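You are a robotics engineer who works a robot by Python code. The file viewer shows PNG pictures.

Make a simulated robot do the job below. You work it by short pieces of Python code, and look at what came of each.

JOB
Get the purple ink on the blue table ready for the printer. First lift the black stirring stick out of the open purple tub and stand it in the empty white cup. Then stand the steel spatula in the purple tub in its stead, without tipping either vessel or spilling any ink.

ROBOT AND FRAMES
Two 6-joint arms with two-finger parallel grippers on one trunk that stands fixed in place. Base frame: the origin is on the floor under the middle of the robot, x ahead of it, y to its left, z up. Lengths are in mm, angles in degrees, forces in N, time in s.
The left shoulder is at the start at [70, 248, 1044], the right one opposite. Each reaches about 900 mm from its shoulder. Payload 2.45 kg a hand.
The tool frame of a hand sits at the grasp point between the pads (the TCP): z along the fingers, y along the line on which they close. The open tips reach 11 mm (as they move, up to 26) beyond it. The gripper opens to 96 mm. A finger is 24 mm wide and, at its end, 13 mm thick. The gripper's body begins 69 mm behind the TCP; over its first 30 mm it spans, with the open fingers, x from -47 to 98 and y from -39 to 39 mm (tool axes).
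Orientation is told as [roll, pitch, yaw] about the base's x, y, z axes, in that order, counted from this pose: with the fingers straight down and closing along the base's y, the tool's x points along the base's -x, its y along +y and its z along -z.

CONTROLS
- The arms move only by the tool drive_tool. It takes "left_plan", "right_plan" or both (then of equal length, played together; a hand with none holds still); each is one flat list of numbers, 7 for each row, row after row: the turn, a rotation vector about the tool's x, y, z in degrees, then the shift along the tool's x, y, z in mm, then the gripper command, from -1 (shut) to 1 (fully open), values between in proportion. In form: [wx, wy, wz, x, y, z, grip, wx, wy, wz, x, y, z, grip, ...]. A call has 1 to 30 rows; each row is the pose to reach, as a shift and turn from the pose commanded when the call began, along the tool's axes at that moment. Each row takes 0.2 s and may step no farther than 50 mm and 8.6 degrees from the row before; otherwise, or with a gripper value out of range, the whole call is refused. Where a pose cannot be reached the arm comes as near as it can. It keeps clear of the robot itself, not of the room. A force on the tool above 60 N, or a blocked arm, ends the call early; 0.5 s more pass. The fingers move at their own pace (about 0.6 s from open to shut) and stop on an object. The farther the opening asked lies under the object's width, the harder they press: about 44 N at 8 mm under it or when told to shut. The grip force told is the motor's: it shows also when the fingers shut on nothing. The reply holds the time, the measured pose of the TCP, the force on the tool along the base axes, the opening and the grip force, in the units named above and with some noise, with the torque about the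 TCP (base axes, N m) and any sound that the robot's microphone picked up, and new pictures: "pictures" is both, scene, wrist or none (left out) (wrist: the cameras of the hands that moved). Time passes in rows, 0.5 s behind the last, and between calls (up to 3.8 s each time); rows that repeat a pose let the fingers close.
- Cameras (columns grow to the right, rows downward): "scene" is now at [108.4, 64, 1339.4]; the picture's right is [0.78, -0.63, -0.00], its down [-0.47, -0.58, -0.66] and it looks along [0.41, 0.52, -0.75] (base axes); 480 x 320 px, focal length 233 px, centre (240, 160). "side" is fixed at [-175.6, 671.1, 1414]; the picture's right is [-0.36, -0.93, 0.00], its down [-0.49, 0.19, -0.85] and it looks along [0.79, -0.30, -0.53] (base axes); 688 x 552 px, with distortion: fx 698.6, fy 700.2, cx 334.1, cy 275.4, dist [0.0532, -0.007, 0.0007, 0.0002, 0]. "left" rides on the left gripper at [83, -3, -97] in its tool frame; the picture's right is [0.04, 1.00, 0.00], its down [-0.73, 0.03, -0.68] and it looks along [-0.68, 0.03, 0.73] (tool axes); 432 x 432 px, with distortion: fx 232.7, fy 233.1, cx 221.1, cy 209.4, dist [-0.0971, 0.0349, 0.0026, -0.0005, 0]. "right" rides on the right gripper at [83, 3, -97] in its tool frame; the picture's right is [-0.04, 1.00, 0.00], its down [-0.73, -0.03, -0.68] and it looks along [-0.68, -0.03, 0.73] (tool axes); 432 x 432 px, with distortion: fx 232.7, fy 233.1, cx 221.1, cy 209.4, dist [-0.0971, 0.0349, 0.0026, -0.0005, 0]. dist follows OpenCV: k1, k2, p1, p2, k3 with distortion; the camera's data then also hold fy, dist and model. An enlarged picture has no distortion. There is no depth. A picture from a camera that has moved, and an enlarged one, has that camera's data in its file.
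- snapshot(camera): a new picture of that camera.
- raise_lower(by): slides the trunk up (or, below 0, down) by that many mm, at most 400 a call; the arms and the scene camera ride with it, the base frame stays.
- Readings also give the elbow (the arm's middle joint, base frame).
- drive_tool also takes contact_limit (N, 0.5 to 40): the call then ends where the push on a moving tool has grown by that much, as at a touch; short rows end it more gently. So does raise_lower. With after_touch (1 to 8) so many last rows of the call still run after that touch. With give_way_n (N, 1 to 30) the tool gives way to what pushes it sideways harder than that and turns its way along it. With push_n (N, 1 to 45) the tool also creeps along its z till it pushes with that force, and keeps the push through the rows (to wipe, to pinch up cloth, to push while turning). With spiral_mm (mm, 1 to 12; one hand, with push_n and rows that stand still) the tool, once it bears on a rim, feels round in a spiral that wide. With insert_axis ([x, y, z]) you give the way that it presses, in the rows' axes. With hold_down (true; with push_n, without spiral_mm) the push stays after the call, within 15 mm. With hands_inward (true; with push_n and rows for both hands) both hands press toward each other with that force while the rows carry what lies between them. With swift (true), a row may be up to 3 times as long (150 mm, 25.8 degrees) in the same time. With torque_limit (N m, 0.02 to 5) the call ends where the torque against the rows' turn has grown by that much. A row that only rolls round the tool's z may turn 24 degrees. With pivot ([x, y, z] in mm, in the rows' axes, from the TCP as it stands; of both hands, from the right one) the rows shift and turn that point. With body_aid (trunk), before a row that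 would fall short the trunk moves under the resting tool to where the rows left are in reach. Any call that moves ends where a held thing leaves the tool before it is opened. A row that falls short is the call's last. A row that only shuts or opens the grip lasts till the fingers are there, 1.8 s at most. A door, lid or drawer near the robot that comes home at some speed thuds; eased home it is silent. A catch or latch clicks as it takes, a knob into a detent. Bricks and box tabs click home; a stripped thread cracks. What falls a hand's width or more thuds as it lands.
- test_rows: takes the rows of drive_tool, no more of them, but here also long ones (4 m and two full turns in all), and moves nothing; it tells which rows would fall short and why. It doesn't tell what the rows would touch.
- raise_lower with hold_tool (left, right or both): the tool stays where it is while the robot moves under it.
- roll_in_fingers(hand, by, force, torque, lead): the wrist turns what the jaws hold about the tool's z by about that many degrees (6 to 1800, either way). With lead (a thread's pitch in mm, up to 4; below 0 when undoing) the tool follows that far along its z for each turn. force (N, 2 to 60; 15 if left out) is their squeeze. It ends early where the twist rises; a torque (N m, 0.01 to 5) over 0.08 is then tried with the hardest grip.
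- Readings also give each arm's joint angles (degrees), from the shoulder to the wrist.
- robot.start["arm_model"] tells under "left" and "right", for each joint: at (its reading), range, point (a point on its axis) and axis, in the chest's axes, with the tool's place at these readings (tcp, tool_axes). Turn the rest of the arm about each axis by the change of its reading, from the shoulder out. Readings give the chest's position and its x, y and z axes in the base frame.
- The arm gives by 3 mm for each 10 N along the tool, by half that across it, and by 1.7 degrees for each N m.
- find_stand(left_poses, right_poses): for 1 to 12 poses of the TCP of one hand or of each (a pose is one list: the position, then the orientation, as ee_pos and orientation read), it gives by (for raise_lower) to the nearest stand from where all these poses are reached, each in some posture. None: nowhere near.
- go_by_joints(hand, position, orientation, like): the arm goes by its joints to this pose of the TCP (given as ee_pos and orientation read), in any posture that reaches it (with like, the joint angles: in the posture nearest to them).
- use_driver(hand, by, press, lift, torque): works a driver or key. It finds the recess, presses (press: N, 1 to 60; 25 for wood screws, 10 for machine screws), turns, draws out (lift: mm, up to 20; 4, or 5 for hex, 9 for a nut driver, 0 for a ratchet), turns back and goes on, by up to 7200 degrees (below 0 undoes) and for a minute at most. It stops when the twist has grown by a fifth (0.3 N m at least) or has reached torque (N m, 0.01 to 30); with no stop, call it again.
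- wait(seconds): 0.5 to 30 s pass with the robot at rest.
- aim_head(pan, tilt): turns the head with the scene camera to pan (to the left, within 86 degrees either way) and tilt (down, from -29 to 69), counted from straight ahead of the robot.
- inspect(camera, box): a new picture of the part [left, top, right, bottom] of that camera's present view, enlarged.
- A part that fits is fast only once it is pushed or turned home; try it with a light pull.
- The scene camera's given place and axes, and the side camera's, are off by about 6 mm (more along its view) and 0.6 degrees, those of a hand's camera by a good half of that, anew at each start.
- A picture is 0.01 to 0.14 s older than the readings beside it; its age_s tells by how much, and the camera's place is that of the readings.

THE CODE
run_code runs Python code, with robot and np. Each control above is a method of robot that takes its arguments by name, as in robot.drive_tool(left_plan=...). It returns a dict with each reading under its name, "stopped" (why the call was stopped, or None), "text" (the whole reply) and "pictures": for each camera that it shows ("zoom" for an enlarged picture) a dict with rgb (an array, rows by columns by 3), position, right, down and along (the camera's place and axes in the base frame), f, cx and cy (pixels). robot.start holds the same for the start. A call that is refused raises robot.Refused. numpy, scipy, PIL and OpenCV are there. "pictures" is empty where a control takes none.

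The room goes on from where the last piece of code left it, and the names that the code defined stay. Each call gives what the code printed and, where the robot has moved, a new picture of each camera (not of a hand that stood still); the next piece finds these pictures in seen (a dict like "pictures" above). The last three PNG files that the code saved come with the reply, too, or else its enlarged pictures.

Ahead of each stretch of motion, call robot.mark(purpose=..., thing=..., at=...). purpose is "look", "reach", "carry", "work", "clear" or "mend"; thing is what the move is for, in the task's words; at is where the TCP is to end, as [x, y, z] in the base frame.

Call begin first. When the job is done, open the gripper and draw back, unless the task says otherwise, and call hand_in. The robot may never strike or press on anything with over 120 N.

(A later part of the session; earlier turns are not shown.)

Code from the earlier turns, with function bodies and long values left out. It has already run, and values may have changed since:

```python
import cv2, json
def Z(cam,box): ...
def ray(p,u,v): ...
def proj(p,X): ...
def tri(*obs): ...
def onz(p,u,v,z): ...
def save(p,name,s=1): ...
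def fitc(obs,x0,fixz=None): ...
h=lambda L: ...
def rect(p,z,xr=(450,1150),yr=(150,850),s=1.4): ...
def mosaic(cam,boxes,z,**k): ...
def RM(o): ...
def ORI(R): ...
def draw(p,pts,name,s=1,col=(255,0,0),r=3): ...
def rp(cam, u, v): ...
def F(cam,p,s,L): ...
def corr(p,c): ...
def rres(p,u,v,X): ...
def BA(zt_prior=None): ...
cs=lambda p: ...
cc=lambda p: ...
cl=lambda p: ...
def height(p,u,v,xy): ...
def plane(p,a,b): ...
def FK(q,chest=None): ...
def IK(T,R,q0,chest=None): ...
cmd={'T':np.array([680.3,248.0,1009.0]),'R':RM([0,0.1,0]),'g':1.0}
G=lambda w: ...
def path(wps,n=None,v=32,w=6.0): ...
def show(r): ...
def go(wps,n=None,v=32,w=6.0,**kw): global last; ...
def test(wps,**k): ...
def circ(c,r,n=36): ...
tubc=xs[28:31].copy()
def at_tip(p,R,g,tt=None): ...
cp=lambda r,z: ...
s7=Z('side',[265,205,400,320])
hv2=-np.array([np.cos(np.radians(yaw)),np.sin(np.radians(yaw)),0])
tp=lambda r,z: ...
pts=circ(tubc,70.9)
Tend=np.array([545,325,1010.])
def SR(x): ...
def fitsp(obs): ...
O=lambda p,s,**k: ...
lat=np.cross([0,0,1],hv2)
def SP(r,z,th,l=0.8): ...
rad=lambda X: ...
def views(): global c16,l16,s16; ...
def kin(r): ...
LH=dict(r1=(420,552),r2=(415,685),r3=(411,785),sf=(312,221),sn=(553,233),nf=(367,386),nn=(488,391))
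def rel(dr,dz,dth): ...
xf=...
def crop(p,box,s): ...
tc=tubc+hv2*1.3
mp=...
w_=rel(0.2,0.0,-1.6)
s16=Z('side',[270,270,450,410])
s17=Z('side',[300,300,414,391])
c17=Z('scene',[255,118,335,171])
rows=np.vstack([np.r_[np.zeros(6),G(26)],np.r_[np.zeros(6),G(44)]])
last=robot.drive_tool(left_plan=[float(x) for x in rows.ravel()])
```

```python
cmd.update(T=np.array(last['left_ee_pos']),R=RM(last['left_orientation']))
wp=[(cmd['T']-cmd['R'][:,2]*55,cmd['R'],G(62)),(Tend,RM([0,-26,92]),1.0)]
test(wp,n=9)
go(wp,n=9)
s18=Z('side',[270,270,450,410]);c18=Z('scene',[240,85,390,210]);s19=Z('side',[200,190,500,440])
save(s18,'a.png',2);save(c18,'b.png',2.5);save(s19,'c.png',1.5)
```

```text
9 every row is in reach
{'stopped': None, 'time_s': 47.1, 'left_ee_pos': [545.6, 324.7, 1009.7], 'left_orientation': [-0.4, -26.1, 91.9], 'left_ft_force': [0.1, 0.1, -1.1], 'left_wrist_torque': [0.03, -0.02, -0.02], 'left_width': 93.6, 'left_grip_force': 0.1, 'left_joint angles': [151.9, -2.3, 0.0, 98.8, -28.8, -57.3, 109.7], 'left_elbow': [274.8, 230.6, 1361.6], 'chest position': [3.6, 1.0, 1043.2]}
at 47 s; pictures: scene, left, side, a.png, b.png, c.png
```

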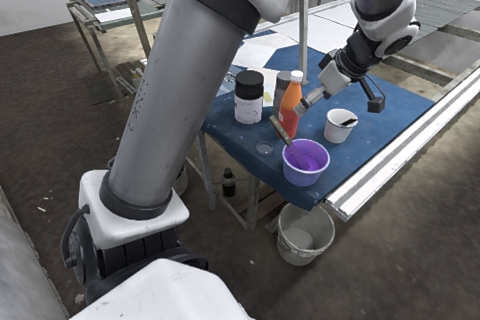

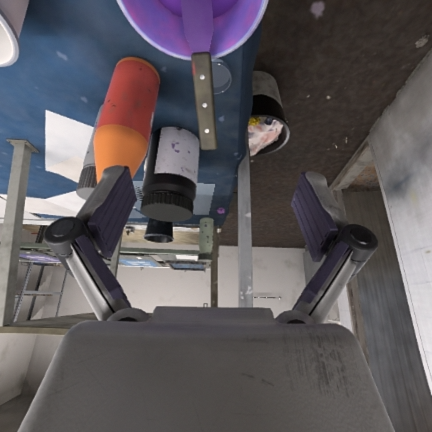

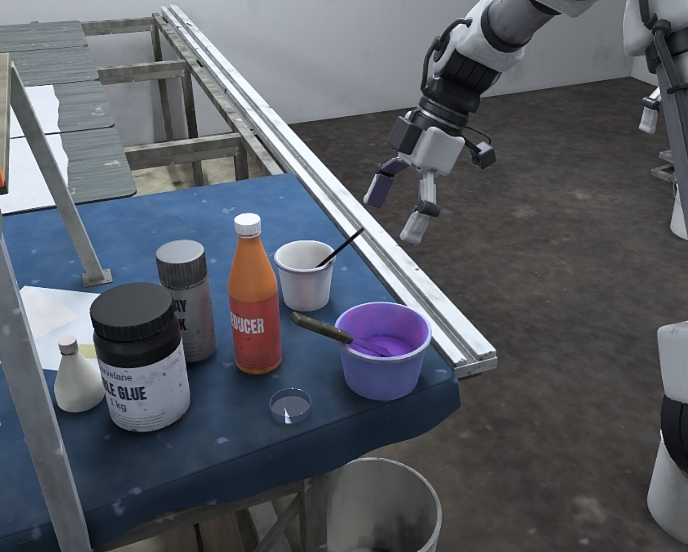

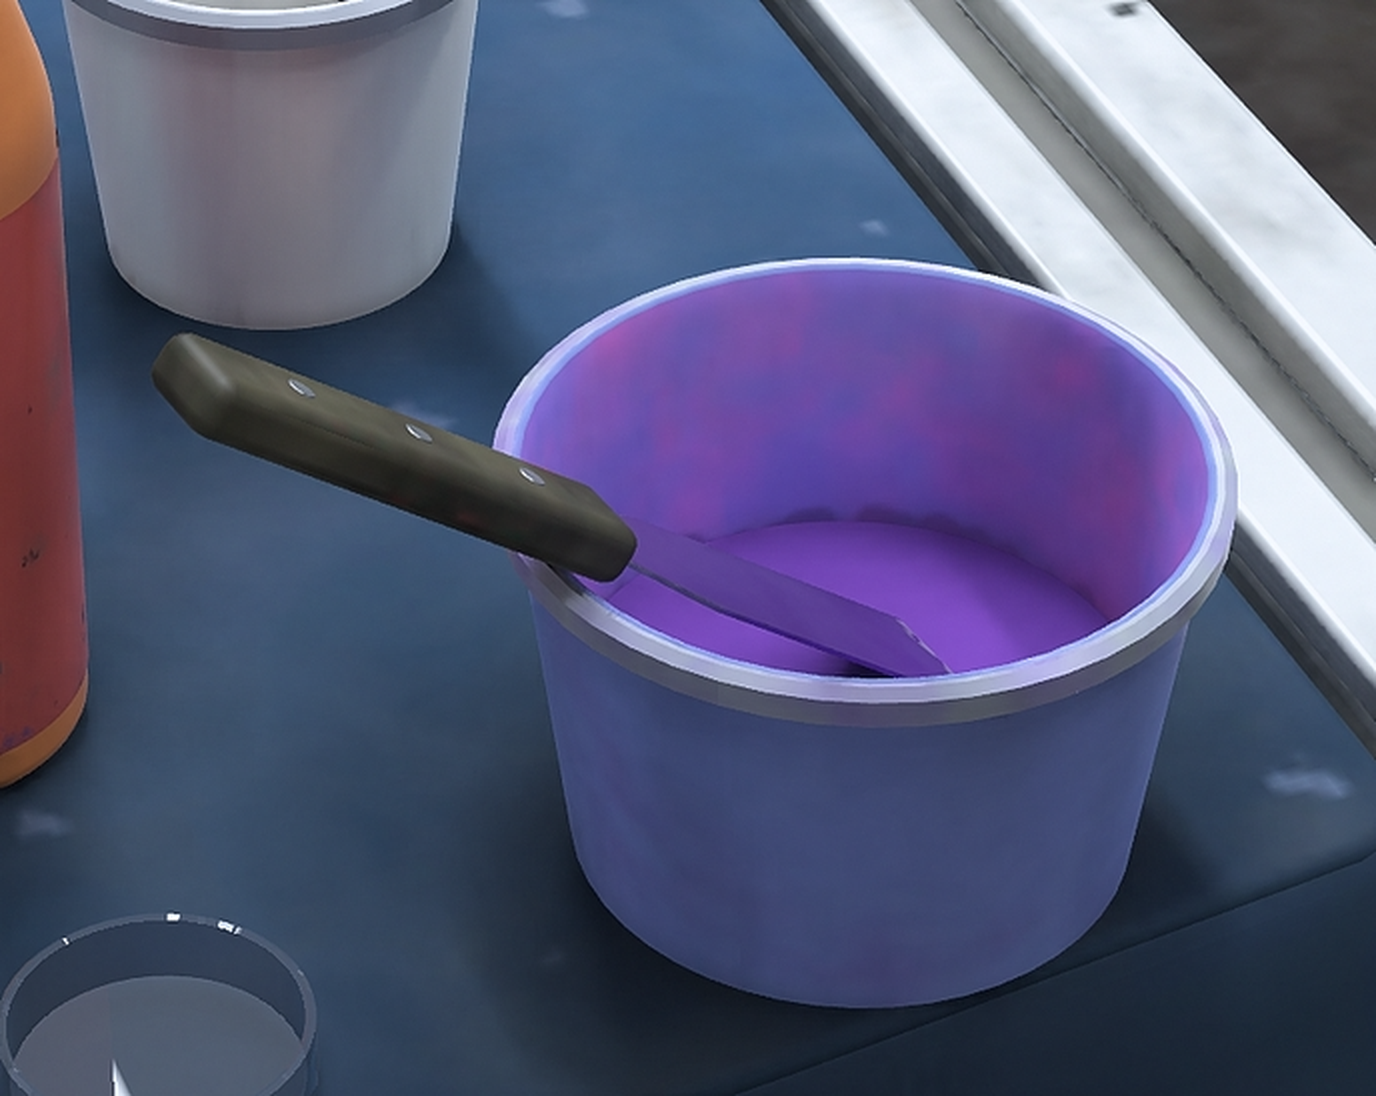

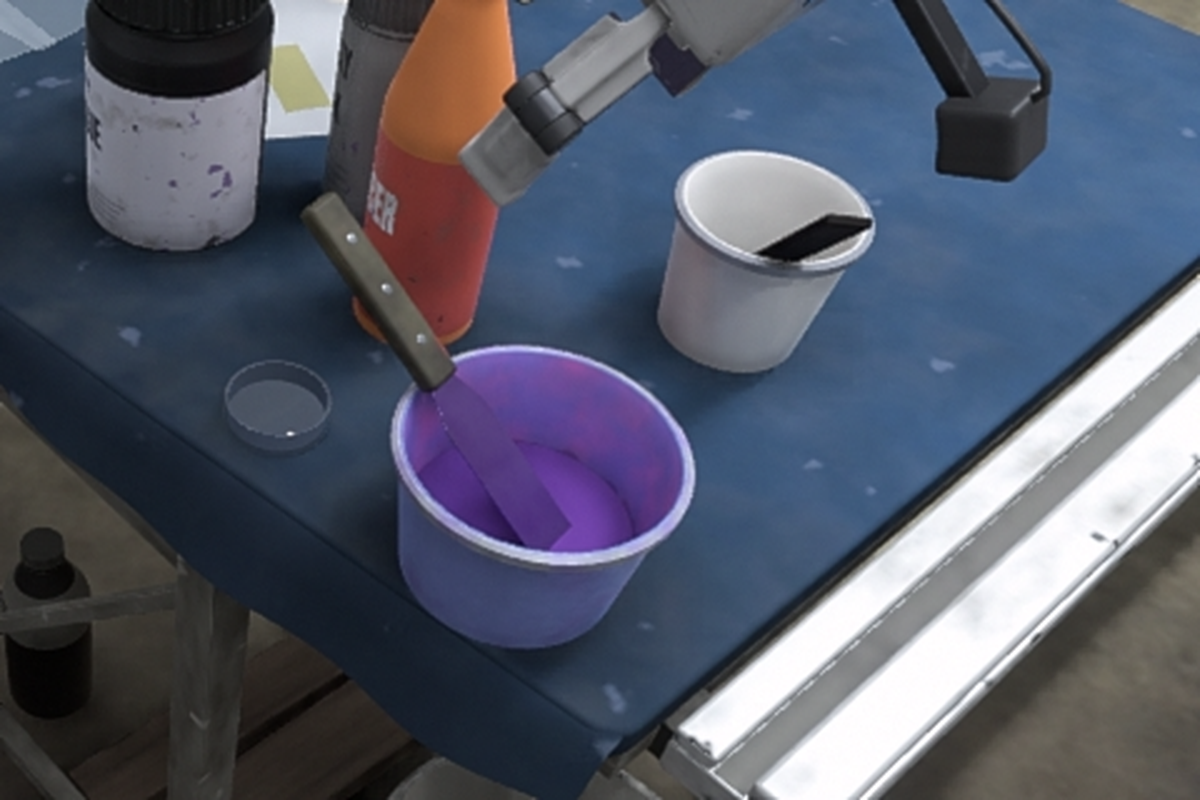

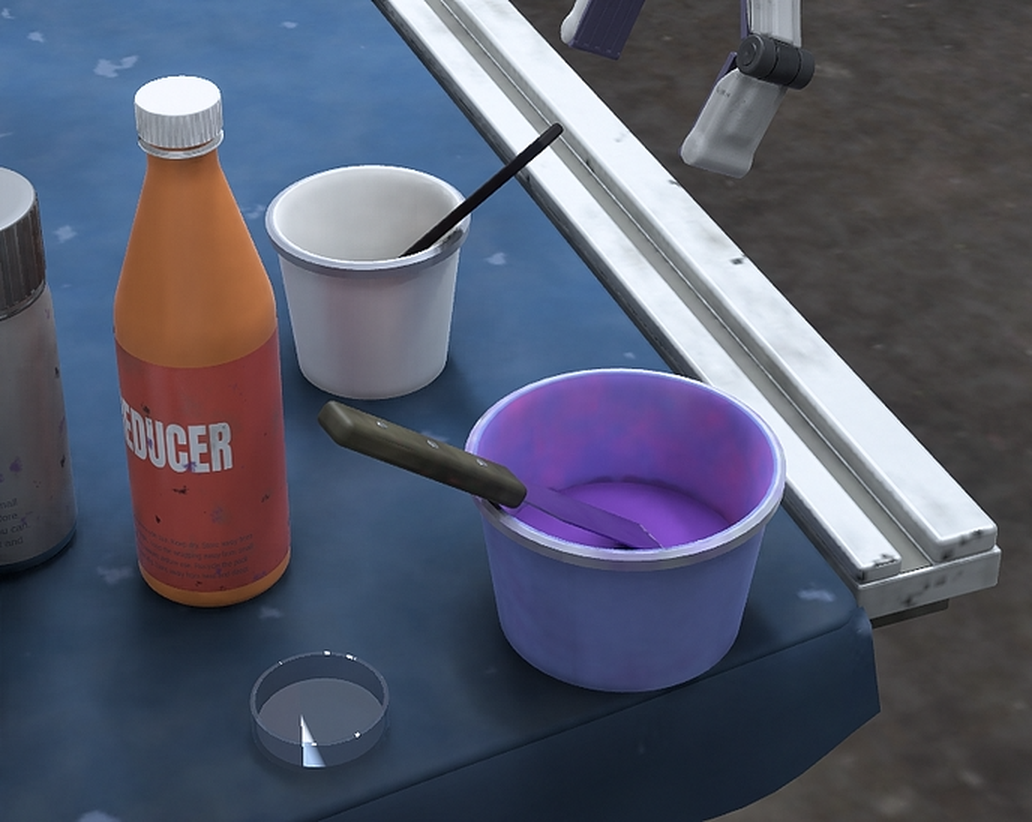

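```python
r=robot.wait(seconds=4);show(r)
s20=Z('side',[270,270,450,410]);s21=Z('side',[265,205,400,320])
def shift(a,b,box):
    x0,y0,x1,y1=box;g=lambda p:cv2.cvtColor(p['rgb'],cv2.COLOR_RGB2GRAY)[y0:y1,x0:x1].astype(np.float32)
    m=cv2.matchTemplate(g(b),g(a)[8:-8,8:-8],cv2.TM_CCOEFF_NORMED);_,v,_,l=cv2.minMaxLoc(m);return (l[0]-8,l[1]-8),round(v,3)
print('spatula',shift(s18,s20,(60,158,230,250)),'stick',shift(s7,s21,(400,100,510,200)))
```

```text
{'stopped': None, 'time_s': 51.1, 'left_ee_pos': [545.2, 324.5, 1010.2], 'left_orientation': [-0.4, -26.1, 92.0], 'left_ft_force': [0.0, 0.3, 1.1], 'left_wrist_torque': [-0.01, 0.04, 0.02], 'left_width': 93.6, 'left_grip_force': 0.1, 'left_joint angles': [151.9, -2.4, 0.0, 98.8, -28.8, -57.4, 109.7], 'left_elbow': [274.8, 230.6, 1361.6], 'chest position': [3.5, 0.9, 1043.2]}
spatula ((0, 0), 0.999) stick ((0, 0), 1.0)
at 51 s; pictures: scene, side, 131_zoom.png, 132_zoom.png
```

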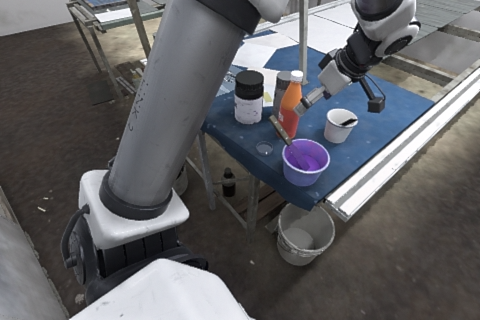

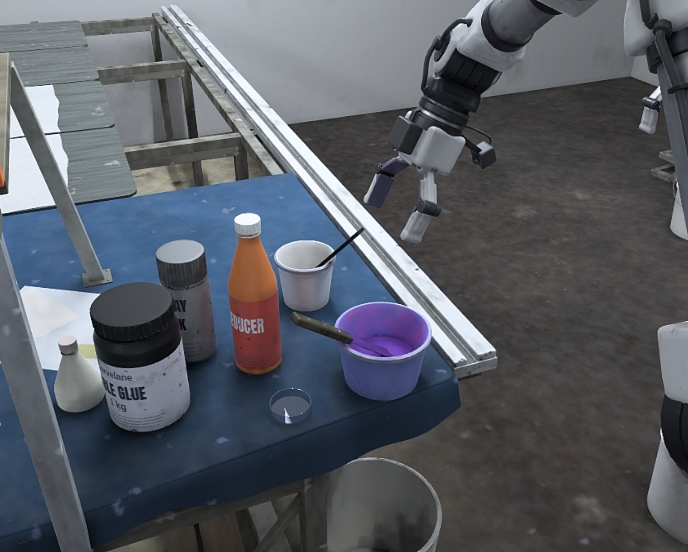

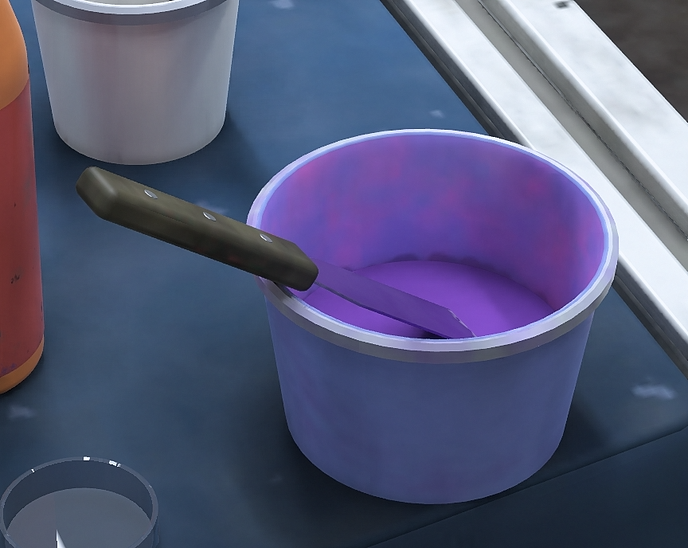

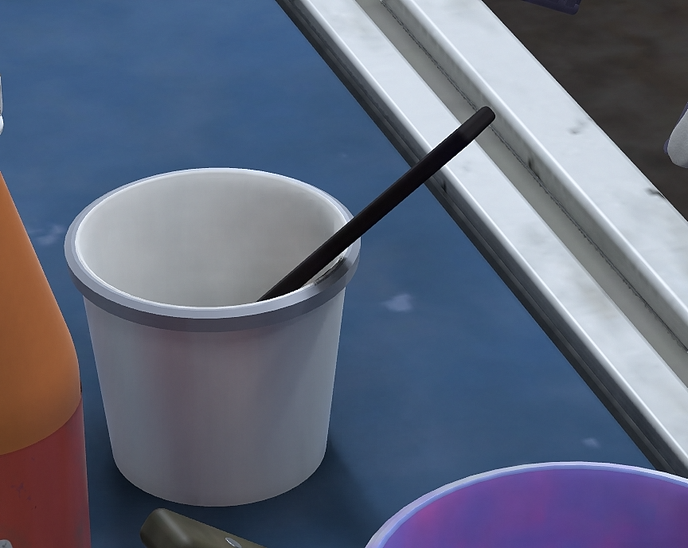

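Request:
hand_in()

```text
Handed in.
```

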